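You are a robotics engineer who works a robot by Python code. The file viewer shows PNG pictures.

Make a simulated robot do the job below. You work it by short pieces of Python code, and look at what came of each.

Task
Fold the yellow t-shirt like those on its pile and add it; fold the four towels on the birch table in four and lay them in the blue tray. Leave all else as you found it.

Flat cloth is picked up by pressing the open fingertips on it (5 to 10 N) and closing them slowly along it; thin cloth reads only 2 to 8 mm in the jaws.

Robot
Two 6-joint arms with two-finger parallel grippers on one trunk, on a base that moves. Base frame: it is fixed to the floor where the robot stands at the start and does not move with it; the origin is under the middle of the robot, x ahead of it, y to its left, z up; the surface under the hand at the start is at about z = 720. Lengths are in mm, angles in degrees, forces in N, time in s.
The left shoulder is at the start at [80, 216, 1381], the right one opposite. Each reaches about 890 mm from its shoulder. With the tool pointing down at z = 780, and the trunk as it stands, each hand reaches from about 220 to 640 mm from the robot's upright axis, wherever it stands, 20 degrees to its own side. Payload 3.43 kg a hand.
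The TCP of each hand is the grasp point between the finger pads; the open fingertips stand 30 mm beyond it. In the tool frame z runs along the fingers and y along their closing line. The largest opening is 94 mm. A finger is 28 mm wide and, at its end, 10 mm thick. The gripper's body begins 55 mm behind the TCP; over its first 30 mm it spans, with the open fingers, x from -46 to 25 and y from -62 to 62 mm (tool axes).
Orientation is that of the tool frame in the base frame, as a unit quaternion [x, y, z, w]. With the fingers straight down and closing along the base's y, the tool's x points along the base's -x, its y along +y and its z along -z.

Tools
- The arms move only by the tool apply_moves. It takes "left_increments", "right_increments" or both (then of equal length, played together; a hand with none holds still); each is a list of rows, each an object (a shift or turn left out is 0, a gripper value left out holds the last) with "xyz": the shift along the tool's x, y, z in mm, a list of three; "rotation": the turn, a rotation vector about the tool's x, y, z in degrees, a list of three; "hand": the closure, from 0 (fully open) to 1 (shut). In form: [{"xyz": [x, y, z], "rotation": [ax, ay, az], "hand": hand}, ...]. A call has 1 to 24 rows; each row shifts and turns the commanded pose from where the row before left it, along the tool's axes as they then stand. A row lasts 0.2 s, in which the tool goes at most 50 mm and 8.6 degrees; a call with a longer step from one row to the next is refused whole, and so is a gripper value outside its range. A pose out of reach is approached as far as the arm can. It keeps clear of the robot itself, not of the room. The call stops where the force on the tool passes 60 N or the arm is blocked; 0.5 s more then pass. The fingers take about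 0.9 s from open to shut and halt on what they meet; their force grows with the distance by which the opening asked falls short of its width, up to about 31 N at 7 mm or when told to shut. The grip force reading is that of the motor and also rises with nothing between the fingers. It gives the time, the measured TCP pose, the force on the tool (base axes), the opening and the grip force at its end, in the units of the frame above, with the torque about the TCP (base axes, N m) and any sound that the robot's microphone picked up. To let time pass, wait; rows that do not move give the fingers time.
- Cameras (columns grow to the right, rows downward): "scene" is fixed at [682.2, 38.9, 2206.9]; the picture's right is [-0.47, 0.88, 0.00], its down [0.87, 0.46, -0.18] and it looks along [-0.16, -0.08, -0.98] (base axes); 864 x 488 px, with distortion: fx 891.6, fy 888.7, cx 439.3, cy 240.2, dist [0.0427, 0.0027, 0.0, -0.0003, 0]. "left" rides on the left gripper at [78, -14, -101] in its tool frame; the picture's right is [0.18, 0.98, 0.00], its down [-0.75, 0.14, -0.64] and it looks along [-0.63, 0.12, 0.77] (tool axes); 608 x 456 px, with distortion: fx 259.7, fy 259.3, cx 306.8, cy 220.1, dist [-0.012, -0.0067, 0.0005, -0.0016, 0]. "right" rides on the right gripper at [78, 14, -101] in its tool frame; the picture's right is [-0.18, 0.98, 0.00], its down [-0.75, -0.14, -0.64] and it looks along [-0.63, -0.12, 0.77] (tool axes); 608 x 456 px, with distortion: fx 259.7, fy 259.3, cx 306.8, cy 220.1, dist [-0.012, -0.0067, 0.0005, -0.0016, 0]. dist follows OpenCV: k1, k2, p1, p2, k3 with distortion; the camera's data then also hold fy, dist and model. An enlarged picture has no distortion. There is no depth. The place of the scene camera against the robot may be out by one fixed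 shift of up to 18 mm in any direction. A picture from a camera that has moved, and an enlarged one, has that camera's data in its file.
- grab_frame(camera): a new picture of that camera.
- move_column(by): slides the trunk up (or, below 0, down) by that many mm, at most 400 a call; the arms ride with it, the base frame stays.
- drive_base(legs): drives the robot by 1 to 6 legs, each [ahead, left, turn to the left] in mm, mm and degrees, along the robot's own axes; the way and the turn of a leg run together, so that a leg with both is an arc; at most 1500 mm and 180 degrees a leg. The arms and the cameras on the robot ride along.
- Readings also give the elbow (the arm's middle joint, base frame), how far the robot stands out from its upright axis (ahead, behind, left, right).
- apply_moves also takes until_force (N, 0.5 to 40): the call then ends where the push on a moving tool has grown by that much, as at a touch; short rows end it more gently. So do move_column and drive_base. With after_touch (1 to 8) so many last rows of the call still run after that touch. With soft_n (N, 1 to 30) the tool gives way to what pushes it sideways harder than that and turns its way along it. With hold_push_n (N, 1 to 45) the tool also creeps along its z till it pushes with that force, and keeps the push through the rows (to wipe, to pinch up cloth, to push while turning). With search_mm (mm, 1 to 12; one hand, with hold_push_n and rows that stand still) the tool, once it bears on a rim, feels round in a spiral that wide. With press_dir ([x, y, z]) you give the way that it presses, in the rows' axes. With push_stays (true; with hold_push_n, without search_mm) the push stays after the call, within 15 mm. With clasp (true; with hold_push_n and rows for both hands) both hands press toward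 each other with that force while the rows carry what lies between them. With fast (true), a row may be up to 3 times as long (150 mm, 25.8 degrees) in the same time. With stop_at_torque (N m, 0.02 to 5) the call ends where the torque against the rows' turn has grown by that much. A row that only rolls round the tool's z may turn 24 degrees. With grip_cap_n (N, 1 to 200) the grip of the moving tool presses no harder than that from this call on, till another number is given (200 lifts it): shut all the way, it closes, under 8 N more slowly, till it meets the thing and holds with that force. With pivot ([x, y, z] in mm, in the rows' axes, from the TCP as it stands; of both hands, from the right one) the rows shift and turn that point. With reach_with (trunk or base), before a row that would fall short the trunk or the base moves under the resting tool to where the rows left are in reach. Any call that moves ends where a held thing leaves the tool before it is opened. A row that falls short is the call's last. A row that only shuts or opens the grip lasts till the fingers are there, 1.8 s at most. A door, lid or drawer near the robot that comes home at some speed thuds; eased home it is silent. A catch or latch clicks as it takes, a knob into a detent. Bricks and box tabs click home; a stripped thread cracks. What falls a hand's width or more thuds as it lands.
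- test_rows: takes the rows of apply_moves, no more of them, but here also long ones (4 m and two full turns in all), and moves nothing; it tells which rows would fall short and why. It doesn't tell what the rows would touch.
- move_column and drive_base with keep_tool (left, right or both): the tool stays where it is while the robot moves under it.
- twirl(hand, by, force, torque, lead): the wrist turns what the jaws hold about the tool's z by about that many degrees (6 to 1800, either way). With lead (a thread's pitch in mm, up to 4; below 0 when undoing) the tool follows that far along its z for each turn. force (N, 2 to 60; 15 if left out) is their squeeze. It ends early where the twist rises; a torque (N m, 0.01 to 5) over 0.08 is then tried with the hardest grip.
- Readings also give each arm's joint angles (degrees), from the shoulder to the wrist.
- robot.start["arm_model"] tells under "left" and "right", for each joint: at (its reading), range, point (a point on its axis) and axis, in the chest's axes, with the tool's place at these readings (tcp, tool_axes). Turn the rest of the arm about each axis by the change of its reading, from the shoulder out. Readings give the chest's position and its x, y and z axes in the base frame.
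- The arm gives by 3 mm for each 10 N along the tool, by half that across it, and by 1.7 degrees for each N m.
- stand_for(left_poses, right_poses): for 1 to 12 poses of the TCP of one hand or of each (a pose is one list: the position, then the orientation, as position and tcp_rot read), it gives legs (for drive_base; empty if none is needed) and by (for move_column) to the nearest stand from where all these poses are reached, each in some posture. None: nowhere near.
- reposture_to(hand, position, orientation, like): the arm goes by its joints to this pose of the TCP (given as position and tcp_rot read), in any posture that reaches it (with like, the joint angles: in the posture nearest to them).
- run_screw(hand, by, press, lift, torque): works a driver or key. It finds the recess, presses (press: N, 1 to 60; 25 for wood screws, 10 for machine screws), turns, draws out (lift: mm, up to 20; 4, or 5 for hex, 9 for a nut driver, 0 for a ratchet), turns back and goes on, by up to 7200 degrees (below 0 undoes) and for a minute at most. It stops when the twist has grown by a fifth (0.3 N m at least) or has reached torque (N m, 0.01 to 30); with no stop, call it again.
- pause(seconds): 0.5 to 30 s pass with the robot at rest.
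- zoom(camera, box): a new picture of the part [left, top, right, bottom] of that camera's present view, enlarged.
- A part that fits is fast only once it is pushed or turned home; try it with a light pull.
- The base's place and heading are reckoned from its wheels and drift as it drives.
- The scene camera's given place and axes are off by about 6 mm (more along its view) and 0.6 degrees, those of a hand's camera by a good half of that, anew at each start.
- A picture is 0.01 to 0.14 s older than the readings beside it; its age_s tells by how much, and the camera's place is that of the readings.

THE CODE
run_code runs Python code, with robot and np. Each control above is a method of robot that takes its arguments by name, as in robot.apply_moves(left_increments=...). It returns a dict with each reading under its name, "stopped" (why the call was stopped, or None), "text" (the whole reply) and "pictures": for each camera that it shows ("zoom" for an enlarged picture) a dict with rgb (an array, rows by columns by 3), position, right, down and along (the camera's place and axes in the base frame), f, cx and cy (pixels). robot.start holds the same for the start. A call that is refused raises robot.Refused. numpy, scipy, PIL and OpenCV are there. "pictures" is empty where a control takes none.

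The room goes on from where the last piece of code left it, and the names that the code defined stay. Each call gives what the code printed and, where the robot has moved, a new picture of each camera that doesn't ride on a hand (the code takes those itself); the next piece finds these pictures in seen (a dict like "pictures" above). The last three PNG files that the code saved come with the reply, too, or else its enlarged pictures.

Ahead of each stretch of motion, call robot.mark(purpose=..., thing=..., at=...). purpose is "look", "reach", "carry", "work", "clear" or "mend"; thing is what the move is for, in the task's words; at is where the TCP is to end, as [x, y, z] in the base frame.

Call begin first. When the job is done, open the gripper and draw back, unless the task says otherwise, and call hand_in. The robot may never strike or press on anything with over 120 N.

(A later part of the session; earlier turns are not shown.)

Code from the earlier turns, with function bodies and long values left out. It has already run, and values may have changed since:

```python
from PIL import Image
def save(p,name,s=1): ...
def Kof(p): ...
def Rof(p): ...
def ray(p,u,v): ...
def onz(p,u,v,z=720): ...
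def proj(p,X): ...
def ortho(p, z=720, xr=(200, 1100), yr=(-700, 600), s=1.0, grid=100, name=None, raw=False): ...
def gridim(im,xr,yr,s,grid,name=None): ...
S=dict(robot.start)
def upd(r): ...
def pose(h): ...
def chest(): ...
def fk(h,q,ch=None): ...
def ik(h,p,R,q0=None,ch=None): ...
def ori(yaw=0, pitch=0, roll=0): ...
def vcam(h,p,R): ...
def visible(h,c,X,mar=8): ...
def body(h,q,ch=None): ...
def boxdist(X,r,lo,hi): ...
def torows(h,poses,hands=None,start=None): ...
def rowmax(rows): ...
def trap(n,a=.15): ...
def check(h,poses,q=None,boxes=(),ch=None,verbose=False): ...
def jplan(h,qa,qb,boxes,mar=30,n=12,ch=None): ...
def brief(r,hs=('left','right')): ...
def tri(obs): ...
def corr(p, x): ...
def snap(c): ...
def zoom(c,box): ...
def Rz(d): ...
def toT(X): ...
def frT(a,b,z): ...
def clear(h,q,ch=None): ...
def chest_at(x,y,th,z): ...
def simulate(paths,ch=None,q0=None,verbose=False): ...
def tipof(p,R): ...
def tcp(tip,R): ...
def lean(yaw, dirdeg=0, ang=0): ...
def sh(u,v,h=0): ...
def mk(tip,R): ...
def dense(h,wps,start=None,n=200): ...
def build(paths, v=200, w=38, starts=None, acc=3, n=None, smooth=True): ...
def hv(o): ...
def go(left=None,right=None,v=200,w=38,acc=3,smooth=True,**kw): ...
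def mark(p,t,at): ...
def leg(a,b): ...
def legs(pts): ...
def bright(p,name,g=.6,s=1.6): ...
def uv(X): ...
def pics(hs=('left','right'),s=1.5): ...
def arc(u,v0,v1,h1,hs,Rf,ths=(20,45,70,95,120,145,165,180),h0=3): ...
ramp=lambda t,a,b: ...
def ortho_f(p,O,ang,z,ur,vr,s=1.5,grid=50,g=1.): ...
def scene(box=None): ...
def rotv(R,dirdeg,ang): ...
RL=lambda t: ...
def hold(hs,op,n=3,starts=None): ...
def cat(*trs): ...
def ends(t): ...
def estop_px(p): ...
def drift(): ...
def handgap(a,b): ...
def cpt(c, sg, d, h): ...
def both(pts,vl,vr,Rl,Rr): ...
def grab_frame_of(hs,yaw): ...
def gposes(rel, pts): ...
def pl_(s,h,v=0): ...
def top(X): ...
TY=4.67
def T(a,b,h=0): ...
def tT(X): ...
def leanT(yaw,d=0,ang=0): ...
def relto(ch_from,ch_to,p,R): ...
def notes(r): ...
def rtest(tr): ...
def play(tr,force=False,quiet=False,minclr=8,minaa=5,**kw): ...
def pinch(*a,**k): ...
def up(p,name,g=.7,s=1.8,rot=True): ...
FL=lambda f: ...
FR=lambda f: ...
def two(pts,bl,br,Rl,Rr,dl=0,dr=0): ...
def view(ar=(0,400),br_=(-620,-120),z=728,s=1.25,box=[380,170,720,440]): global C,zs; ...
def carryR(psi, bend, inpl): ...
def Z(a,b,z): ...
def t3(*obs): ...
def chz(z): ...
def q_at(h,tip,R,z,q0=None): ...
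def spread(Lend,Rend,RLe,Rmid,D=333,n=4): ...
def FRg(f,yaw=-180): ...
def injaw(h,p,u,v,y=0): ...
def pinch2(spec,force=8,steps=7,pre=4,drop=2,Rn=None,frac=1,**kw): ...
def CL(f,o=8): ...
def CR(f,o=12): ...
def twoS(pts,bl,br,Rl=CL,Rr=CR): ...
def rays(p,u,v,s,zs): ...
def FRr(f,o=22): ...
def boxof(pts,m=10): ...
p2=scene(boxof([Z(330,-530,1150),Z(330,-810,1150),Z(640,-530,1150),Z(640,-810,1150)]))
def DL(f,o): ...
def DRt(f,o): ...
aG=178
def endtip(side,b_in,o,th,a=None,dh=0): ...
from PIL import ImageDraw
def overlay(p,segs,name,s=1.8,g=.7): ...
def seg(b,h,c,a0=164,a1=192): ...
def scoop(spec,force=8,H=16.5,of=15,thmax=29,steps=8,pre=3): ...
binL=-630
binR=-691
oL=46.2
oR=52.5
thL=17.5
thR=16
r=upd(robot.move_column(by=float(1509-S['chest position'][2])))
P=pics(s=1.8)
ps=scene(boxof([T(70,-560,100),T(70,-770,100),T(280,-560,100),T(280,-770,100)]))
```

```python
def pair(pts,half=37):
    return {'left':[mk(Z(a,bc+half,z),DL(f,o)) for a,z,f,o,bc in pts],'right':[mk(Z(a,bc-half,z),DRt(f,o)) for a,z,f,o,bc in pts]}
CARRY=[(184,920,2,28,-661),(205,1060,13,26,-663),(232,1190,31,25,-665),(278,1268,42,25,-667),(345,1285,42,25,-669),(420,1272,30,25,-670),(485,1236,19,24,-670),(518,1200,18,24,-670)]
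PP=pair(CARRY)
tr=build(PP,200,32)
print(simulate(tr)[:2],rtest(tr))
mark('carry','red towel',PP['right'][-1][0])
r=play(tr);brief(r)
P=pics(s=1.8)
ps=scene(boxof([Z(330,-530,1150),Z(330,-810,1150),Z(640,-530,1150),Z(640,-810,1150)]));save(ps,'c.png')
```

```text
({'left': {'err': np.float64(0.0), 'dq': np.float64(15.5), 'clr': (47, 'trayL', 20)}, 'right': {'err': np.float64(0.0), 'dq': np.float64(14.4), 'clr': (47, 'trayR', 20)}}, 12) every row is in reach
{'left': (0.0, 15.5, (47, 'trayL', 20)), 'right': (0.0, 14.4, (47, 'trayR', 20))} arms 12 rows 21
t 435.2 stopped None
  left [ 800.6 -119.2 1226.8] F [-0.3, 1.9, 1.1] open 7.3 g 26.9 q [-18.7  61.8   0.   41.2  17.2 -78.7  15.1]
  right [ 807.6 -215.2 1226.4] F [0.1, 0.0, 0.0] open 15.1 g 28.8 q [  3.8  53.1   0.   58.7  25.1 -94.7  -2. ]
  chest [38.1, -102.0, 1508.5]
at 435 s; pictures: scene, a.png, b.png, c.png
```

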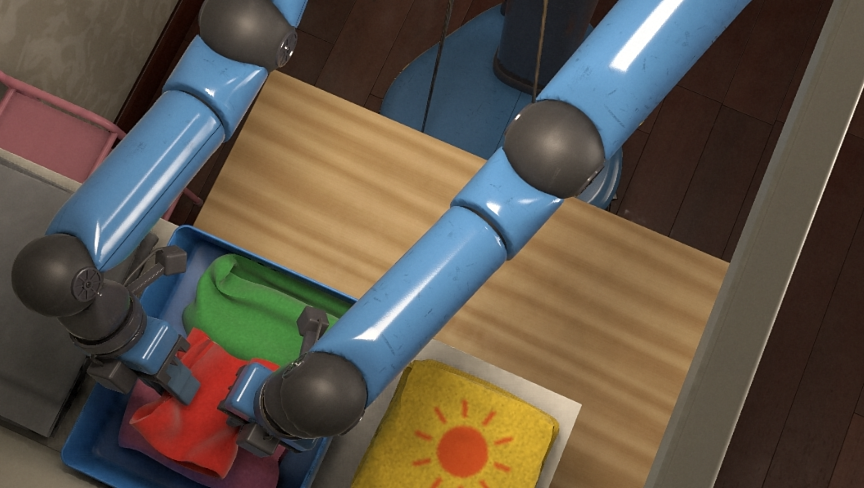

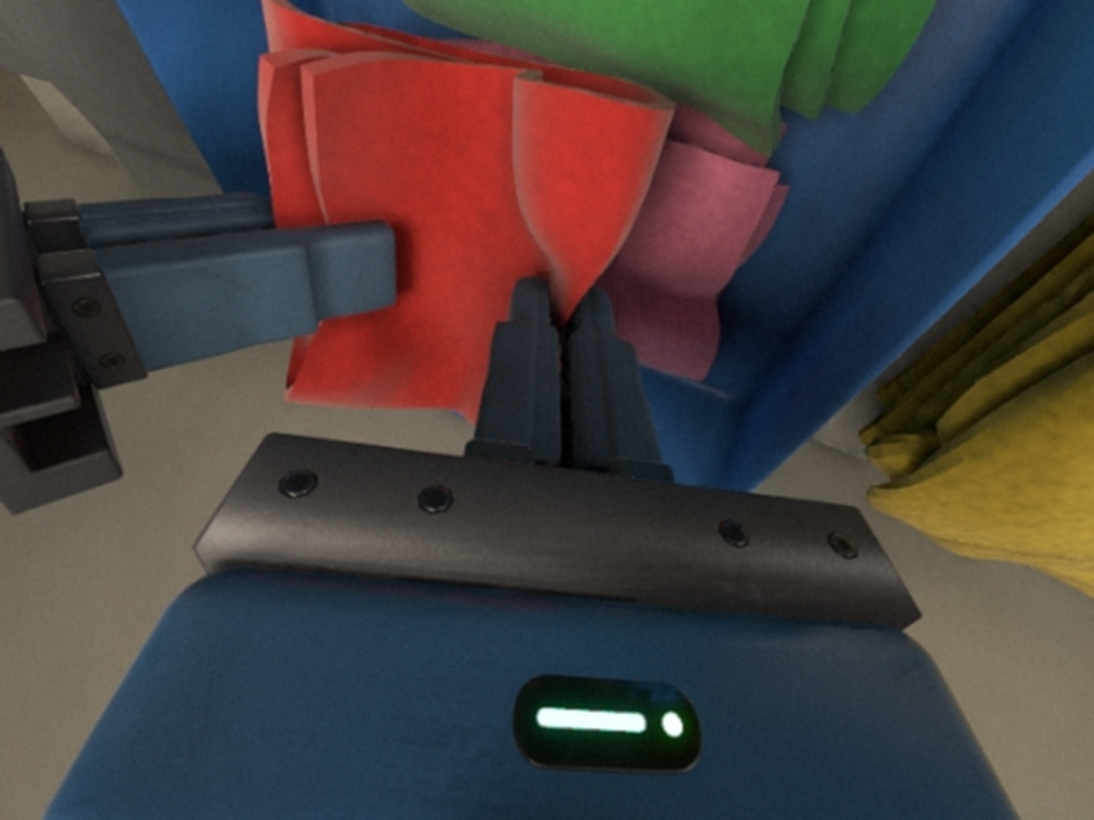

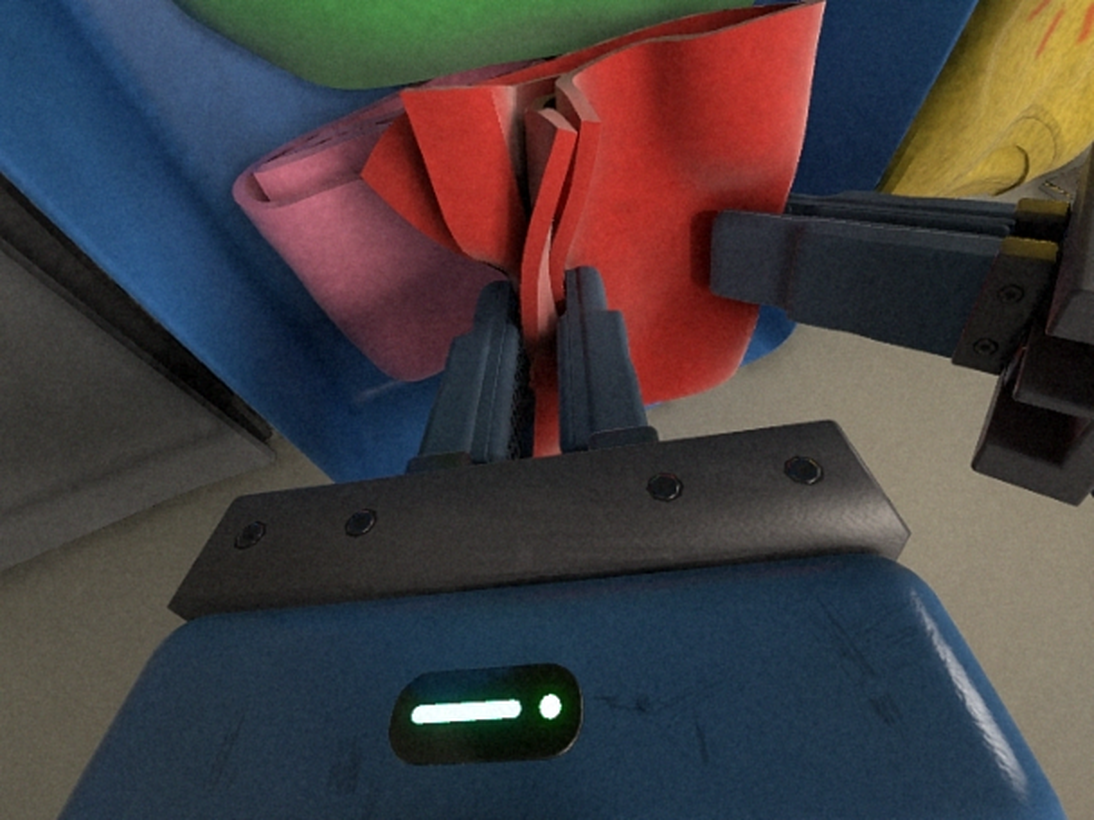

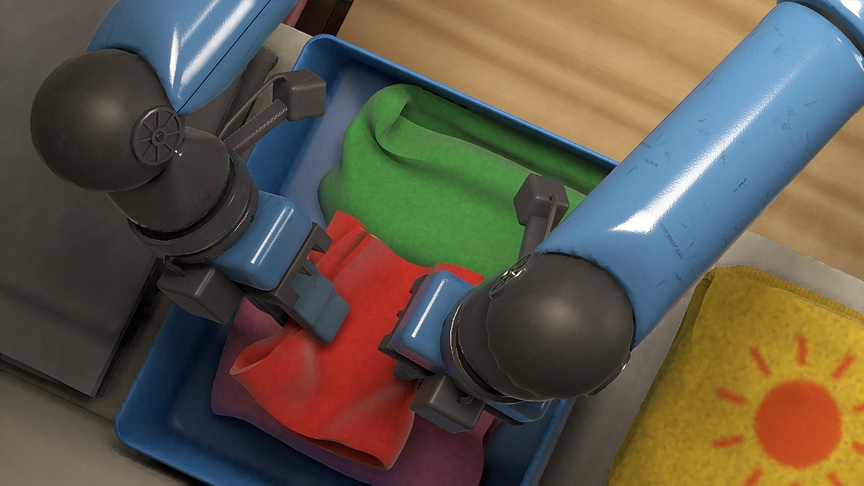

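```python
pl,pr=P['left'],P['right']
def z3(*o):
    X,e=t3(*o);return (X+[0,0,720]).round(0),e
print('fold near corner',z3((pl,675,103,1.8),(pr,825,3,1.8)))
print('L4 near right',z3((pl,303,68,1.8),(pr,598,122,1.8)))
print('L2 near right',rays(pr,403,90,1.8,[1160,1170,1180,1190]))
print('scene far-left',rays(ps,390,467,1,[1200,1210,1220,1230]),'far-right',rays(ps,232,372,1,[1200,1215,1230]))
print('pink near-left top corner',rays(pl,780,171,1.8,[1120,1125,1130]),'pink fold near',rays(pr,233,187,1.8,[1115,1125,1135]))
# rim points
print('left rim',rays(pl,1000,270,1.8,[1187]),rays(pl,850,380,1.8,[1187]),'right rim',rays(pr,100,270,1.8,[1187]),rays(pr,250,410,1.8,[1187]))
for a,z,f,o,bc in [(535,1152,17,23,-669),(540,1150,19,22,-669),(540,1147,19,21,-669),(540,1150,17,22,-669),(535,1150,15,22,-669)]:
    ql=q_at('left',Z(a,bc+37,z),DL(f,o),1508.5);qr=q_at('right',Z(a,bc-37,z),DRt(f,o),1508.5)
    A,ra=body('left',ql[0],chz(1509));B,rb=body('right',qr[0],chz(1509))
    print(a,z,f,o,ql,qr,round((np.linalg.norm(A[:,None]-B[None],axis=2)-ra[:,None]-rb[None]).min()))
```

```text
fold near corner (array([ 453., -615., 1189.]), [0.3, 0.3])
L4 near right (array([ 456., -695., 1211.]), [0.4, 0.4])
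L2 near right [array([ 461., -725., 1160.]), array([ 457., -727., 1170.]), array([ 453., -728., 1180.]), array([ 449., -730., 1190.])]
scene far-left [array([ 577., -621., 1200.]), array([ 575., -620., 1210.]), array([ 573., -618., 1220.]), array([ 572., -616., 1230.])] far-right [array([ 564., -740., 1200.]), array([ 562., -736., 1215.]), array([ 560., -731., 1230.])]
pink near-left top corner [array([ 494., -586., 1120.]), array([ 492., -586., 1125.]), array([ 489., -586., 1130.])] pink fold near [array([ 494., -784., 1115.]), array([ 489., -782., 1125.]), array([ 484., -780., 1135.])]
left rim [array([ 467., -540., 1187.])] [array([ 511., -546., 1187.])] right rim [array([ 467., -802., 1187.])] [array([ 524., -803., 1187.])]
535 1152 17 23 (array([-18.,  71.,   0.,  12.,  19., -61.,   9.]), np.float64(5.8), 'trayL', 1) (array([  3.,  57.,   0.,  43.,  24., -85.,  -6.]), np.float64(0.0), 'trayR', 1) 15
540 1150 19 22 (array([-19.,  71.,   0.,  12.,  17., -59.,   9.]), np.float64(5.3), 'trayL', 0) (array([  3.,  56.,   0.,  44.,  23., -83.,  -6.]), np.float64(0.0), 'trayR', -1) 8
540 1147 19 21 (array([-19.,  71.,   0.,  12.,  16., -59.,  10.]), np.float64(6.1), 'trayL', -2) (array([  3.,  56.,   0.,  44.,  22., -83.,  -6.]), np.float64(0.0), 'trayR', -2) 11
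540 1150 17 22 (array([-18.,  71.,   0.,  12.,  18., -60.,  10.]), np.float64(10.0), 'trayL', 1) (array([  3.,  58.,   0.,  40.,  23., -83.,  -6.]), np.float64(0.0), 'trayR', 1) 17
535 1150 15 22 (array([-18.,  72.,   0.,  12.,  18., -62.,  11.]), np.float64(11.2), 'trayL', 2) (array([  3.,  59.,   0.,  38.,  23., -84.,  -6.]), np.float64(0.0), 'trayR', 2) 16
at 435 s; pictures: none, as the robot has not moved
```

```python
def pairH(pts):
    return {'left':[mk(Z(a,bc+hf,z),DL(f,o))+((op,) if op is not None else ()) for a,z,f,o,bc,hf,op in pts],'right':[mk(Z(a,bc-hf,z),DRt(f,o))+((op,) if op is not None else ()) for a,z,f,o,bc,hf,op in pts]}
D1=pairH([(523,1175,19,23.5,-670,37,None),(533,1154,21,23,-670,37.5,None)])
t1=build(D1,70,30)
D2=pairH([(533,1154,21,21,-670,44,24),(533,1154,21,19,-670,51,36),(532,1155,21,17,-670,58,48),(531,1160,21,15,-670,64,48)])
t2=build(D2,28,30,starts=ends(t1),acc=1)
D3=pairH([(529,1178,20,14,-670,74,48),(515,1215,18,14,-670,82,48),(490,1250,20,14,-670,88,48)])
t3_=build(D3,110,30,starts=ends(t2))
tr=cat(t1,t2,t3_);print([len(t['left']) for t in(t1,t2,t3_)],simulate(tr)[:2],rtest(tr))
```

```text
[6, 6, 7] ({'left': {'err': np.float64(0.0), 'dq': np.float64(8.0), 'clr': (0, 'trayL', 5)}, 'right': {'err': np.float64(0.0), 'dq': np.float64(6.1), 'clr': (0, 'trayR', 5)}}, 11) every row is in reach
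at 435 s; pictures: scene
```

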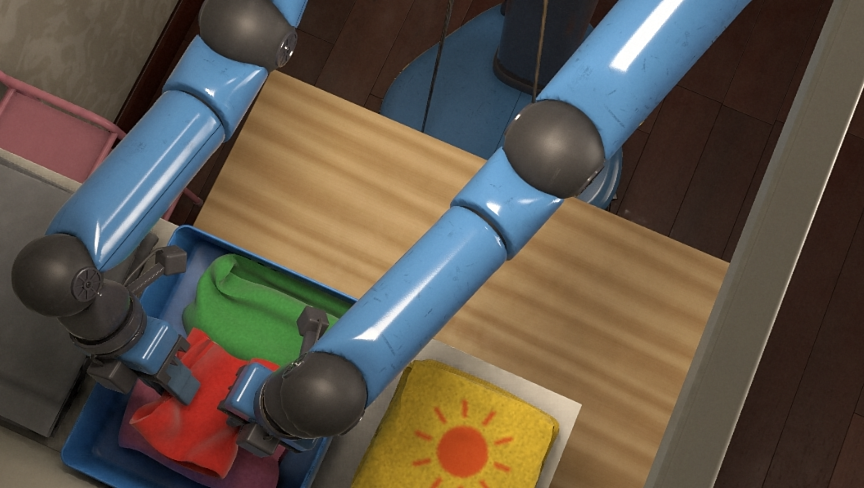

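```python
D3=pairH([(529,1178,20,14,-670,70,48),(515,1215,18,14,-670,80,48),(490,1250,20,14,-670,88,48)])
t3_=build(D3,110,30,starts=ends(t2))
mark('carry','red towel',D1['right'][-1][0])
r=play(t1,minclr=-1);brief(r)
P1=pics(s=1.8)
if max(np.linalg.norm(S[h+'_contact_force']) for h in('left','right'))<10:
    mark('clear','red towel',D3['right'][-1][0])
    r=play(cat(t2,t3_),minclr=-1);brief(r)
    P=pics(s=1.8)
    ps=scene(boxof([Z(330,-530,1150),Z(330,-810,1150),Z(640,-530,1150),Z(640,-810,1150)]));save(ps,'c.png')
```

```text
{'left': (0.0, 3.4, (0, 'trayL', 5)), 'right': (0.0, 2.8, (0, 'trayR', 5))} arms 11 rows 6
t 436.8 stopped None
  left [ 813.7 -116.3 1179.7] F [0.7, 2.3, 2.2] open 7.3 g 26.9 q [-18.6  63.4   0.   29.   16.9 -66.5  11.1]
  right [ 822.2 -214.6 1179.7] F [0.7, 0.2, 1.1] open 15.1 g 29.1 q [  3.5  52.7   0.   50.9  24.2 -85.   -6. ]
  chest [37.9, -102.2, 1508.5]
{'left': (0.0, 8.1, (2, 'trayL', 0)), 'right': (0.0, 6.0, (2, 'trayR', 0))} arms 15 rows 13
t 440.0 stopped None
  left [ 767.5  -74.1 1276.9] F [-0.7, 2.0, 1.9] open 47.3 g 0.1 q [-18.7  56.    0.   64.3   6.9 -97.3  18.6]
  right [ 783.9 -263.  1277.2] F [0.7, 0.1, -0.6] open 47.9 g 0.0 q [   5.2   51.2    0.    74.4   16.4 -106.3   -0.5]
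  chest [38.3, -102.1, 1508.5]
at 440 s; pictures: scene, a.png, b.png, c.png
```

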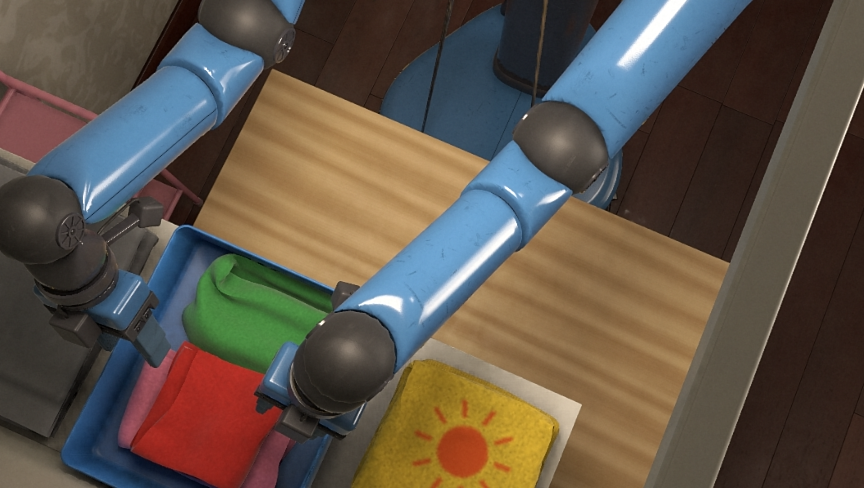

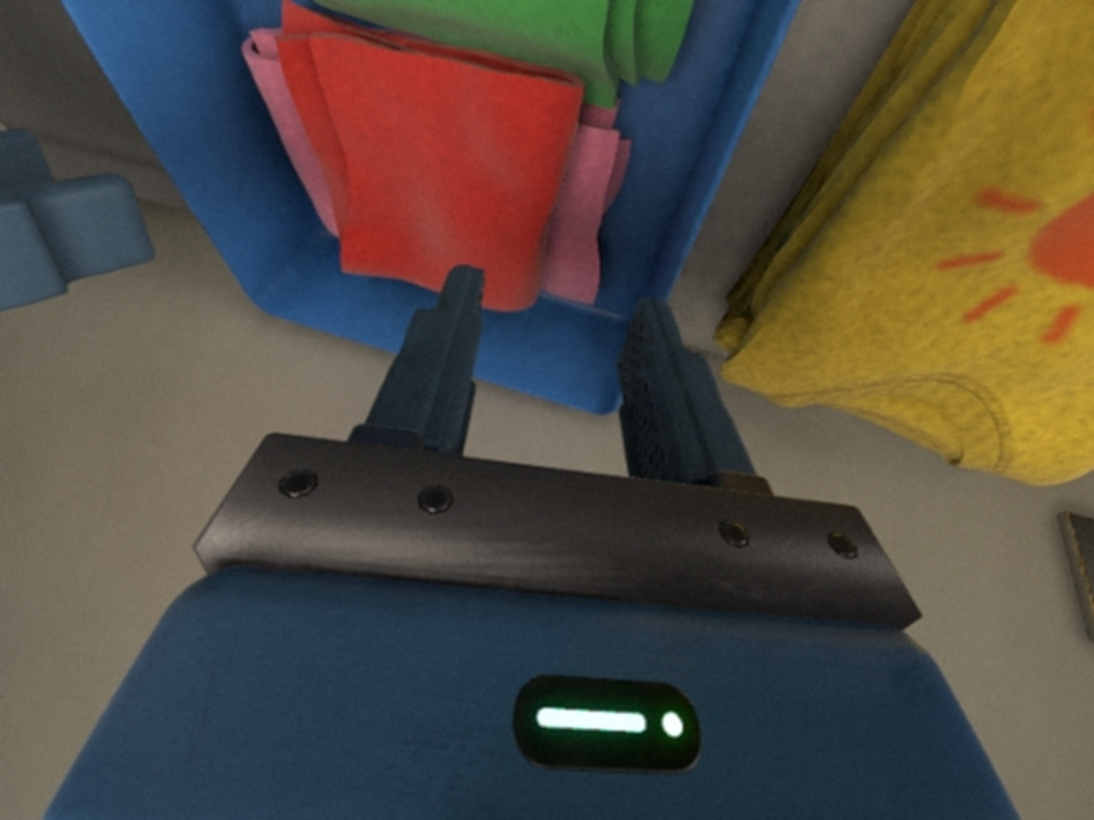

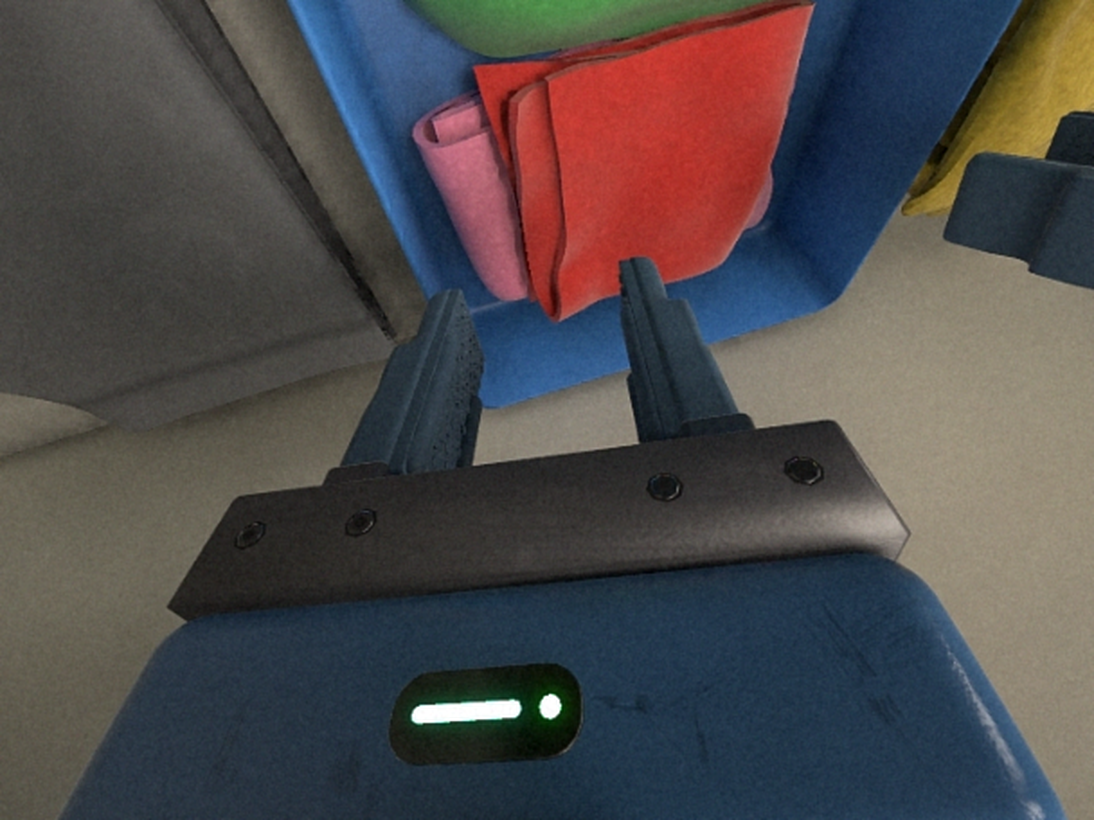

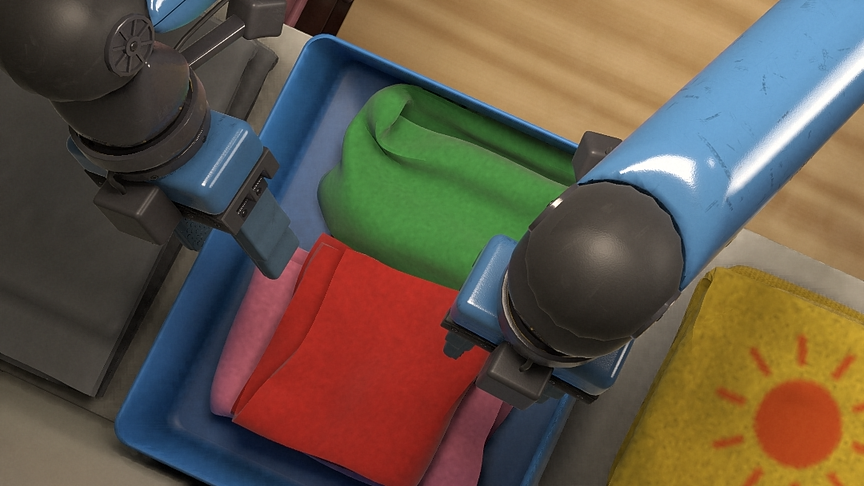

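```python
PB={'left':[mk(Z(425,-572,1256),DL(26,14))+(48,)],'right':[mk(Z(425,-772,1256),DRt(26,14))+(48,)]}
mark('clear','red towel',PB['right'][-1][0])
r=go(**PB,v=160);brief(r)
PG=pics(s=1.8)
pz=scene(boxof([Z(335,-680,1130),Z(335,-795,1130),Z(490,-680,1130),Z(490,-795,1130)]));up(pz,'c.png',g=.75,s=1.3)
```

```text
{'left': (0.0, 9.3, (46, 'trayL', 0)), 'right': (0.0, 8.3, (46, 'trayR', 0))} arms 82 rows 5
t 442.2 stopped None
  left [ 699.1  -69.3 1282.6] F [0.2, 2.0, 0.2] open 47.3 g 0.0 q [ -20.5   42.7    0.    91.4    4.7 -104.7   19.8]
  right [ 716.8 -283.3 1282.6] F [0.7, -0.6, 0.3] open 47.9 g 0.0 q [   7.8   39.4    0.    98.2   18.8 -112.6    0.1]
  chest [38.4, -101.9, 1508.5]
at 442 s; pictures: scene, a.png, b.png, c.png
```

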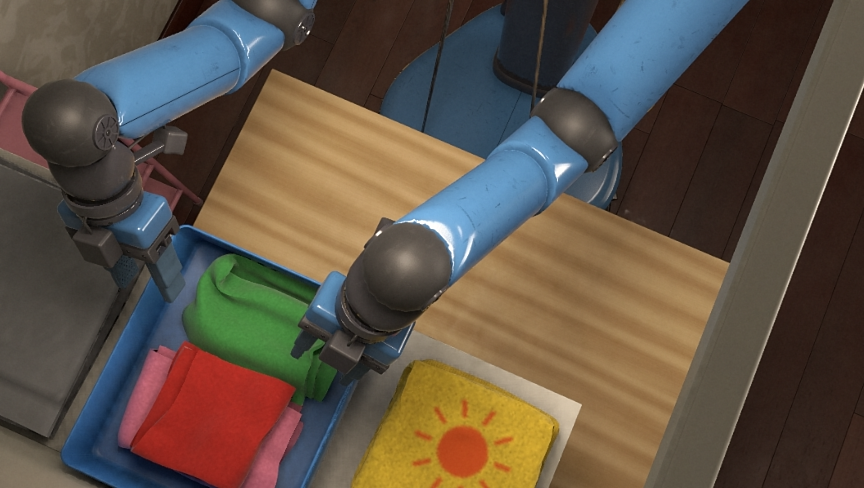

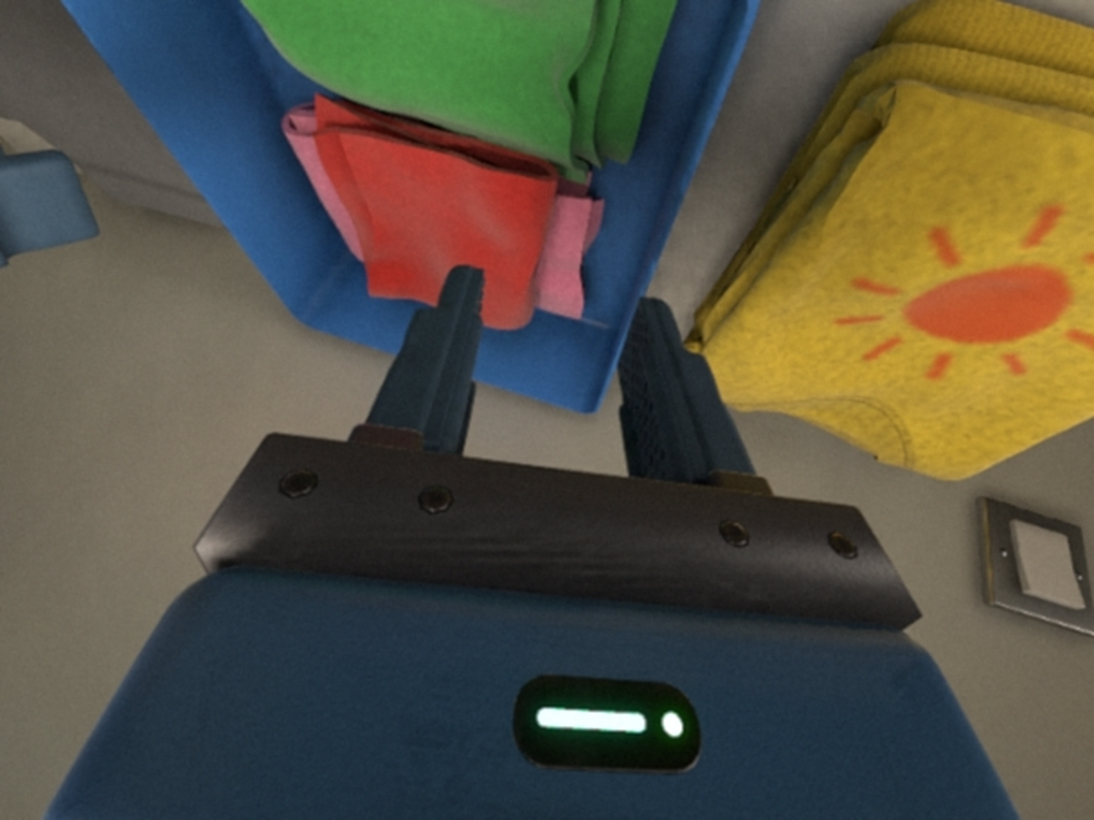

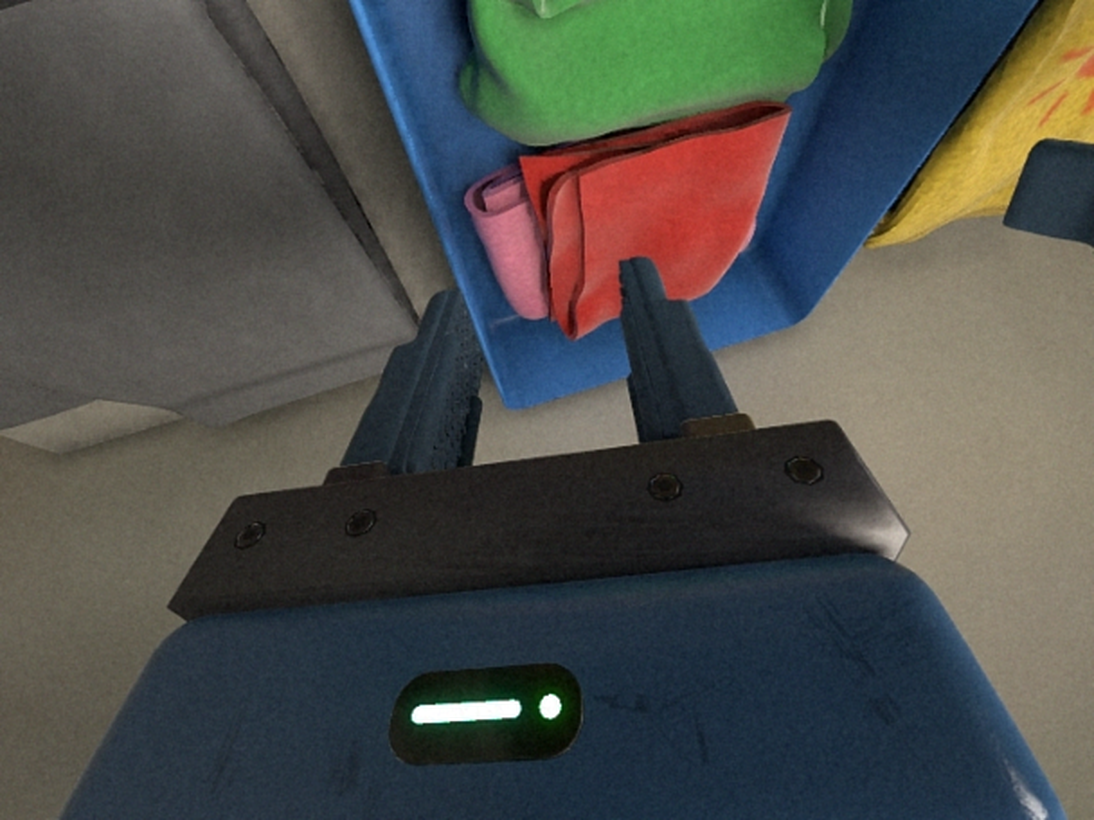

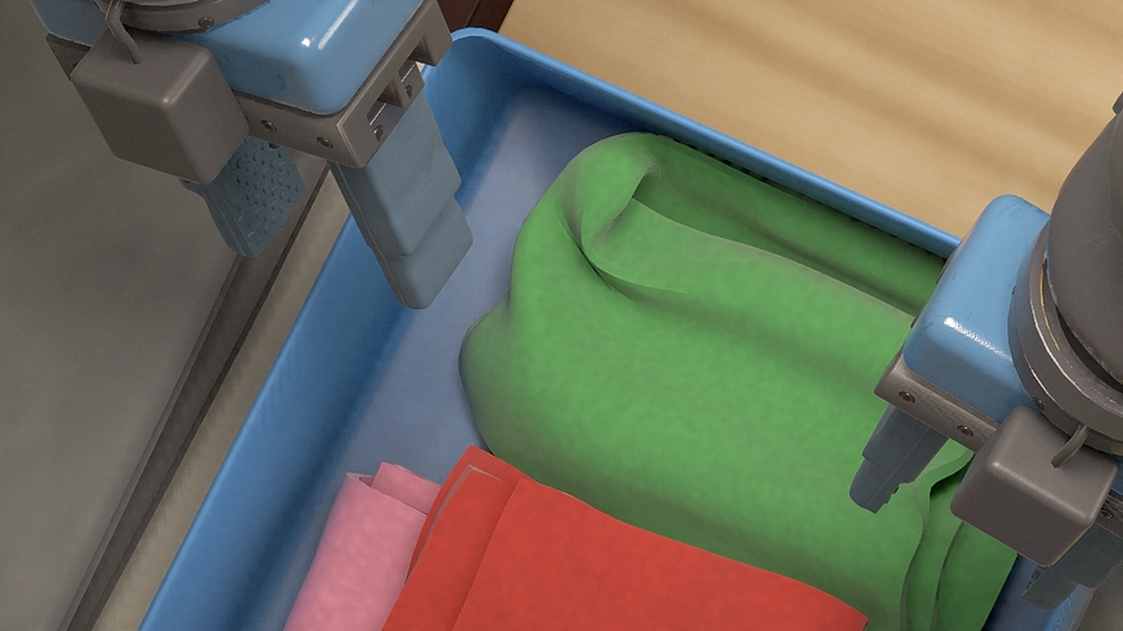

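```python
for a,z,f,o in [(420,1175,4,0),(420,1130,0,5),(405,1130,0,5),(400,1130,0,5),(390,1130,4,5)]:
    print(a,z,f,o,q_at('left',Z(a,-600,z),DL(f,o),1508.5))
for a,b,z,f,o in [(415,-640,1220,15,-10),(412,-690,1285,28,-10),(410,-735,1320,35,-5),(410,-750,1345,40,0)]:
    print(a,b,z,f,o,q_at('left',Z(a,b,z),DL(f,o),1508.5))
RLk=rotv(leanT(25,90,22),TY,30)
print(q_at('right',Z(355,-880,1255),RLk,1508.5))
```

```text
420 1175 4 0 (array([ -25.,   56.,    0.,   53.,   -2., -106.,   25.]), np.float64(0.0), 'trayL', 24)
420 1130 0 5 (array([-23.,  56.,   0.,  45.,   5., -99.,  24.]), np.float64(0.0), 'trayL', 15)
405 1130 0 5 (array([ -24.,   53.,    0.,   52.,    5., -103.,   25.]), np.float64(0.0), 'trayL', 15)
400 1130 0 5 (array([ -24.,   51.,    0.,   55.,    5., -104.,   25.]), np.float64(0.0), 'trayL', 15)
390 1130 4 5 (array([ -25.,   46.,    0.,   64.,    3., -105.,   26.]), np.float64(0.0), 'trayL', 14)
415 -640 1220 15 -10 (array([ -34.,   58.,    0.,   56.,  -17., -107.,   29.]), np.float64(0.0), 'trayF', 56)
412 -690 1285 28 -10 (array([ -40.,   59.,    0.,   62.,  -27., -104.,   32.]), np.float64(0.0), 'trayF', 97)
410 -735 1320 35 -5 (array([ -44.,   61.,    0.,   64.,  -28., -100.,   35.]), np.float64(0.0), 'trayR', 120)
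410 -750 1345 40 0 (array([-44.,  59.,   0.,  70., -27., -97.,  33.]), np.float64(0.0), 'trayR', 142)
(array([  27.,   33.,    0.,  106.,   38., -115.,  -34.]), np.float64(5.8), 'grey', 75)
at 442 s; pictures: none, as the robot has not moved
```

```python
RLk=rotv(leanT(20,90,16),TY,36)
PB={'left':[mk(Z(410,-590,1225),DL(15,6))+(42,),mk(Z(412,-598,1180),DL(5,2))+(42,)],'right':[mk(Z(388,-825,1258),rotv(leanT(10,90,15),TY,31))+(38,),mk(Z(345,-880,1255),RLk)+(38,)]}
mark('mend','green towel',PB['left'][-1][0])
r=go(**PB,v=160);brief(r)
PG2=pics(s=1.8)
pz=scene(boxof([Z(335,-550,1130),Z(335,-795,1130),Z(490,-550,1130),Z(490,-795,1130)]));up(pz,'c.png',g=.75,s=1.3)
```

```text
{'left': (0.0, 6.9, (21, 'trayL', 4)), 'right': (0.0, 6.5, (50, 'trayR', 0))} arms 107 rows 7
t 444.1 stopped None
  left [ 698.5 -100.9 1210.1] F [-0.5, 1.1, -0.7] open 42.3 g 0.1 q [ -24.9   53.     0.    60.8   -0.6 -108.3   24.8]
  right [ 642.2 -398.9 1277.9] F [-0.2, -0.3, 0.1] open 37.8 g 0.1 q [  25.9   28.2    0.   114.5   32.8 -112.6  -30.3]
  chest [38.1, -102.1, 1508.5]
at 444 s; pictures: scene, a.png, b.png, c.png
```

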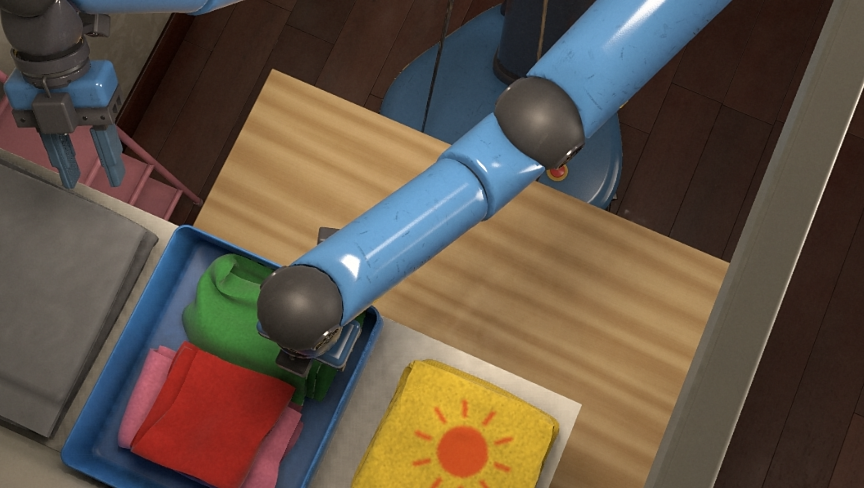

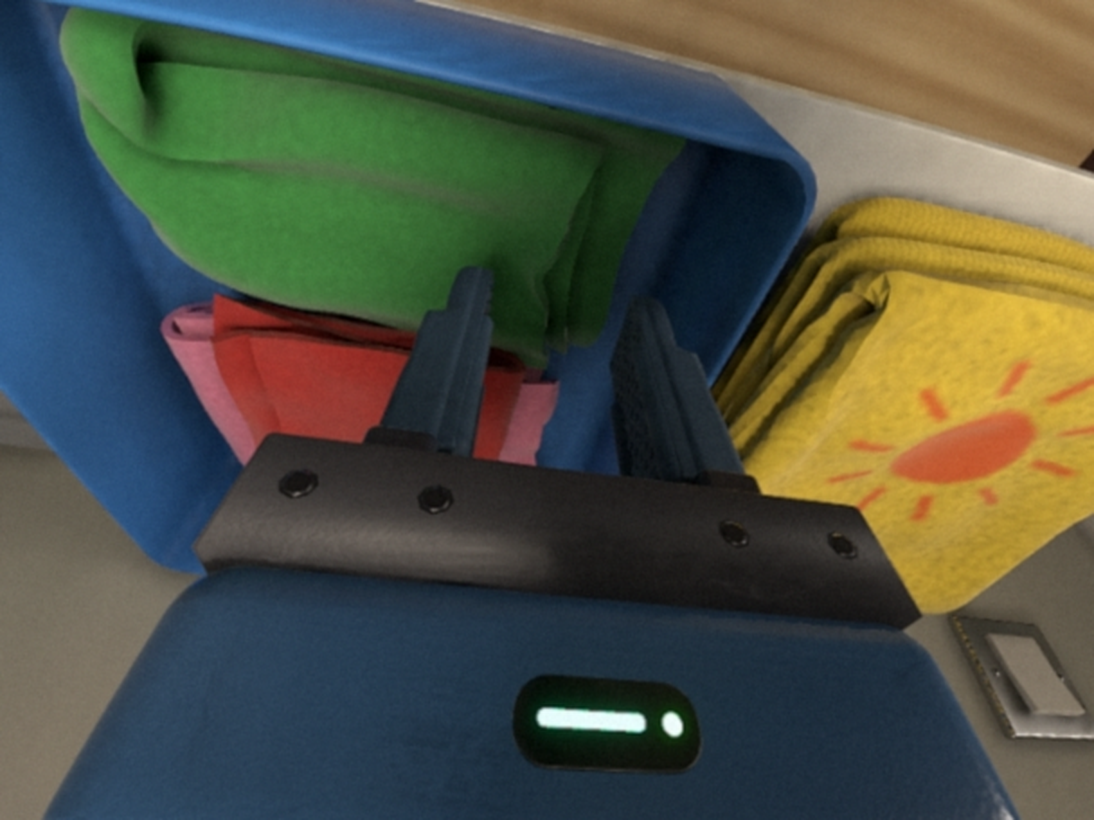

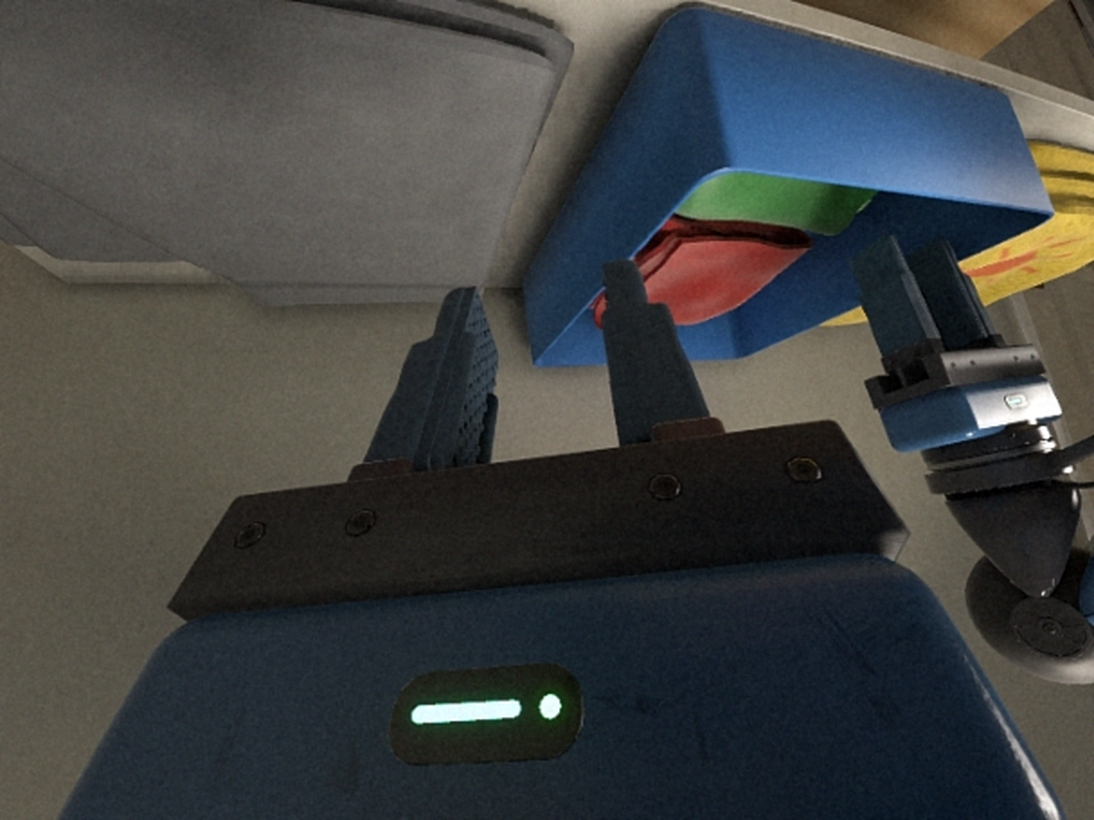

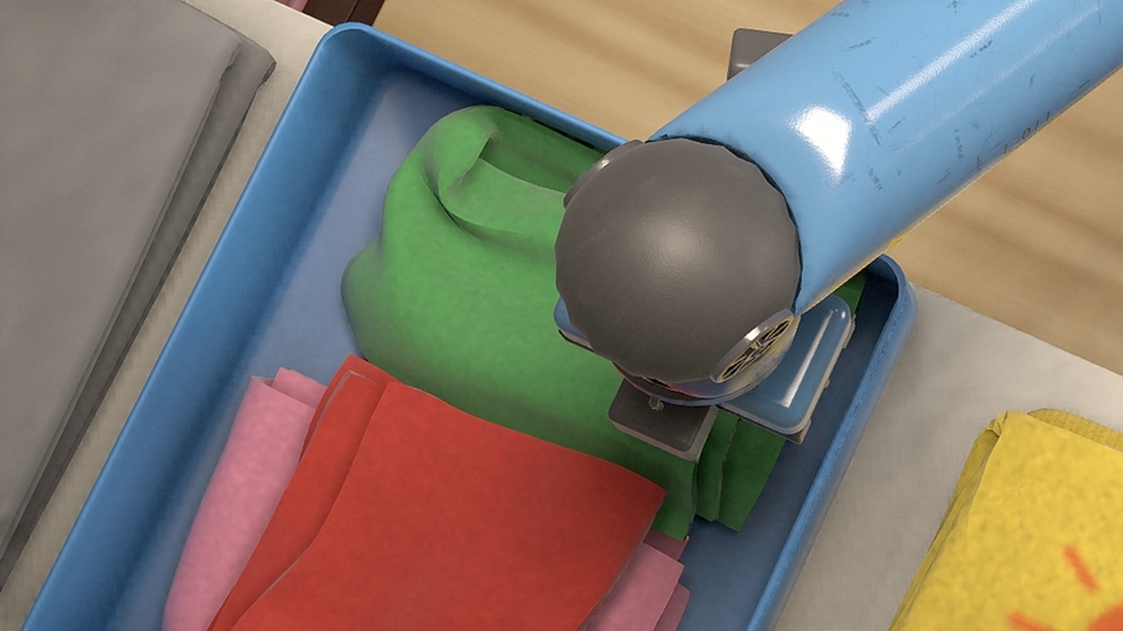

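```python
zl=zoom('left',[230,50,410,215]);up(zl,'a.png',g=.55,s=1.8);print(zl['rgb'].shape)
# earlier unoccluded scene zoom
q=proj(p2,np.array([Z(340,-550,1125),Z(490,-550,1125),Z(340,-640,1125),Z(490,-640,1125)]));x0,y0=q.min(0).astype(int);x1,y1=q.max(0).astype(int);print(x0,y0,x1,y1)
im=Image.fromarray((255*(p2['rgb']/255.)**.6).astype(np.uint8)).crop((x0,y0,x1,y1));im.resize((im.width*4,im.height*4),Image.LANCZOS).save('b.png')
```

```text
(454, 608, 3)
445 132 653 382
at 444 s; pictures: a.png, b.png
```

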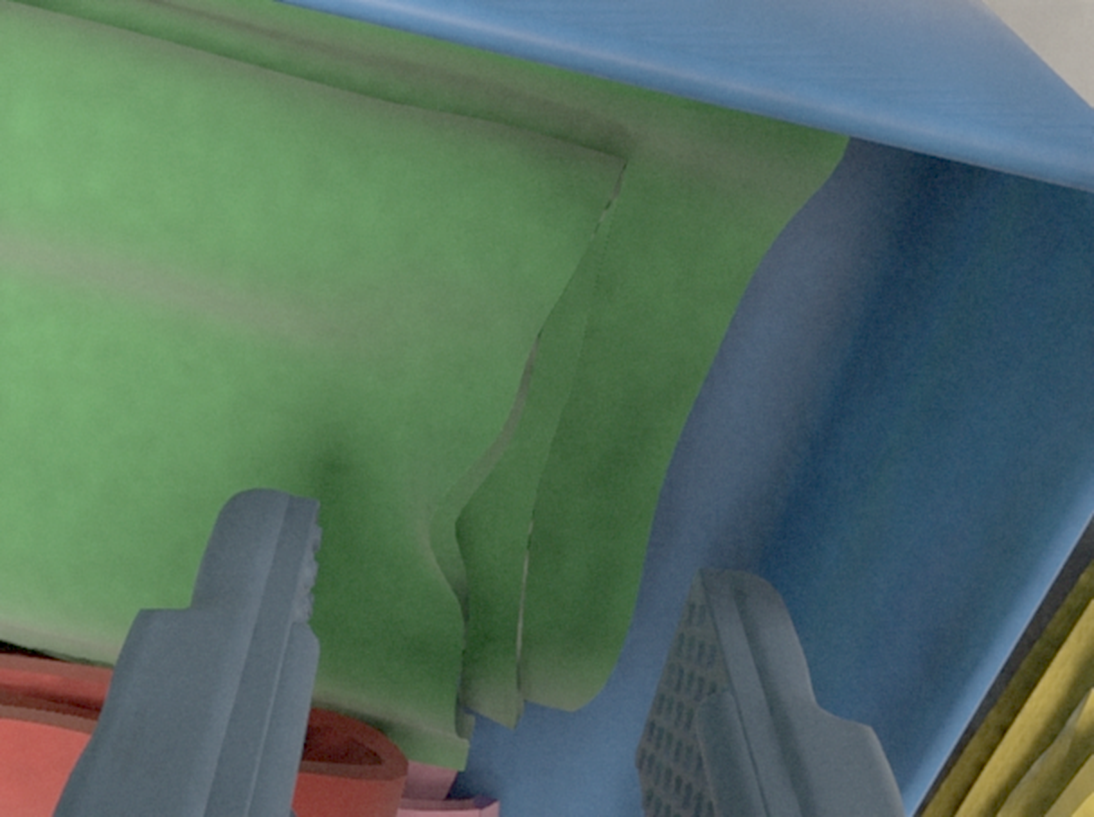

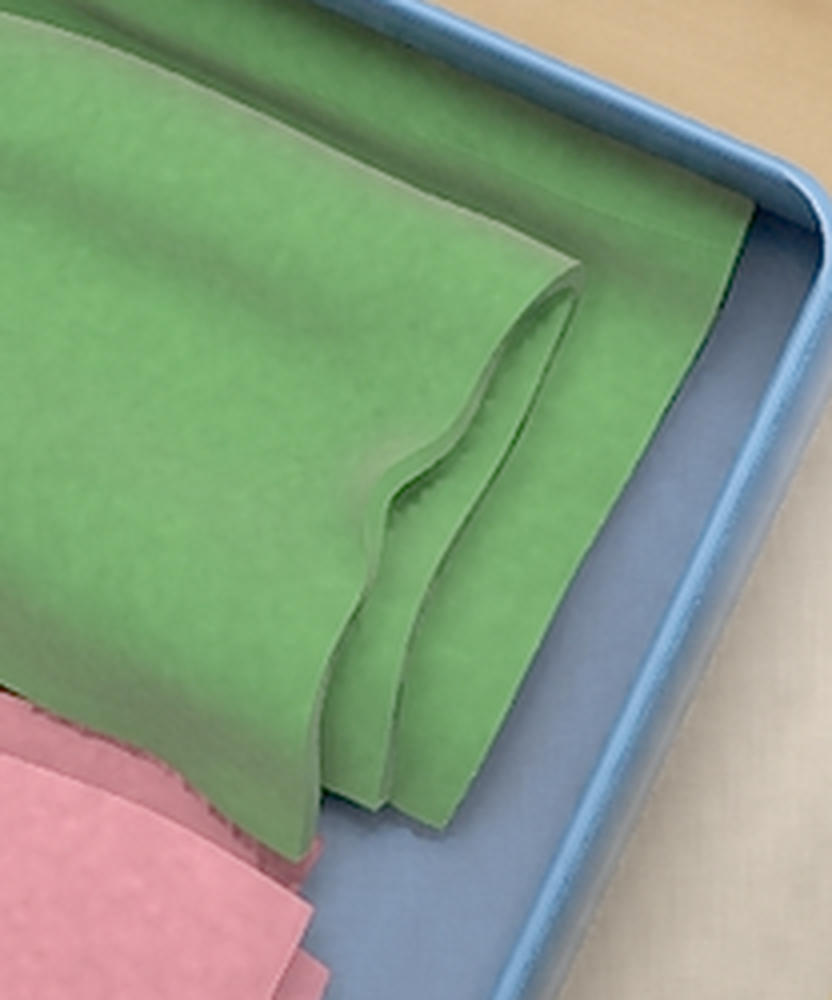

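```python
def sc(u,v): return (p2,445+u/4,132+v/4,1)
print('upper closed corner',z3((zl,627,160,1.8),sc(581,263)))
print('L4 bump',z3((zl,457,520,1.8),sc(390,500)))
print('L3 far corner',z3((zl,514,727,1.8),sc(377,811)))
print('L4 far corner',z3((zl,466,768,1.8),sc(302,862)))
print('L2 far corner',z3((zl,585,708,1.8),sc(445,828)))
for nm,uv in [('L3 edge',(560,420)),('L3 edge',(535,510)),('L3 edge',(590,280))]: print(nm,rays(zl,*uv,1.8,[1115,1125,1135]))
for nm,uv in [('L3 edge sc',(470,510)),('L3 edge sc',(530,400))]: print(nm,rays(p2,445+uv[0]/4,132+uv[1]/4,1,[1115,1125,1135]))
for nm,uv in [('L2 edge',(690,415)),('L2 edge',(655,520))]: print(nm,rays(zl,*uv,1.8,[1105,1112,1120]))
print(rays(p2,445+600/4,132+525/4,1,[1105,1112,1120]))
```

```text
upper closed corner (array([ 369., -587., 1140.]), [2.3, 2.3])
L4 bump (array([ 418., -599., 1144.]), [1.7, 1.7])
L3 far corner (array([ 468., -581., 1126.]), [1.9, 1.9])
L4 far corner (array([ 481., -588., 1125.]), [1.0, 1.0])
L2 far corner (array([ 466., -569., 1120.]), [1.2, 1.2])
L3 edge [array([ 415., -586., 1115.]), array([ 411., -587., 1125.]), array([ 406., -589., 1135.])]
L3 edge [array([ 432., -587., 1115.]), array([ 426., -588., 1125.]), array([ 420., -589., 1135.])]
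L3 edge [array([ 394., -587., 1115.]), array([ 390., -588., 1125.]), array([ 386., -589., 1135.])]
L3 edge sc [array([ 414., -588., 1115.]), array([ 414., -586., 1125.]), array([ 414., -585., 1135.])]
L3 edge sc [array([ 392., -586., 1115.]), array([ 392., -585., 1125.]), array([ 392., -584., 1135.])]
L2 edge [array([ 415., -565., 1105.]), array([ 412., -566., 1112.]), array([ 408., -568., 1120.])]
L2 edge [array([ 435., -565., 1105.]), array([ 431., -566., 1112.]), array([ 427., -568., 1120.])]
[array([ 407., -567., 1105.]), array([ 407., -566., 1112.]), array([ 407., -565., 1120.])]
at 444 s; pictures: none, as the robot has not moved
```

```python
pl=PG2['left'];Pp,Rp=pose('left')
def onx(u,v,x=14):
    o=Rp.T@(np.array(pl['position'])-Pp);d=Rp.T@ray(pl,u/1.8,v/1.8);X=o+d*(x-o[0])/d[0];return (X-[0,0,30]).round(1)
for uv in [(642,298),(665,305),(678,345),(697,355),(745,474),(757,479),(760,494)]: print(uv,onx(*uv))
for uv in [(857,507),(921,617),(275,434),(195,547)]: print(uv,onx(*uv,25))
print('rim',[rays(pl,u,v,1.8,[1187])[0] for u,v in[(815,200),(790,255),(750,330),(715,385),(805,195),(780,255),(742,330)]])
print('floor edge',[rays(pl,u,v,1.8,[1105])[0] for u,v in[(700,170),(660,270)]])
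```

```text
(642, 298) [14.  25.3 -3.1]
(665, 305) [14.  32.2 -5.1]
(678, 345) [ 14.   31.5 -26.8]
(697, 355) [ 14.   36.  -30.3]
(745, 474) [ 14.   35.6 -70.6]
(757, 479) [ 14.   37.8 -71.5]
(760, 494) [ 14.   37.1 -75.2]
(857, 507) [ 25.   44.5 -85.3]
(921, 617) [  25.    44.3 -102.8]
(275, 434) [ 25.  -42.6 -85. ]
(195, 547) [  25.   -43.4 -102.3]
rim [array([ 358., -541., 1187.]), array([ 373., -539., 1187.]), array([ 398., -538., 1187.]), array([ 421., -539., 1187.]), array([ 358., -544., 1187.]), array([ 374., -542., 1187.]), array([ 398., -541., 1187.])]
floor edge [array([ 381., -546., 1105.]), array([ 427., -546., 1105.])]
at 444 s; pictures: none, as the robot has not moved
```

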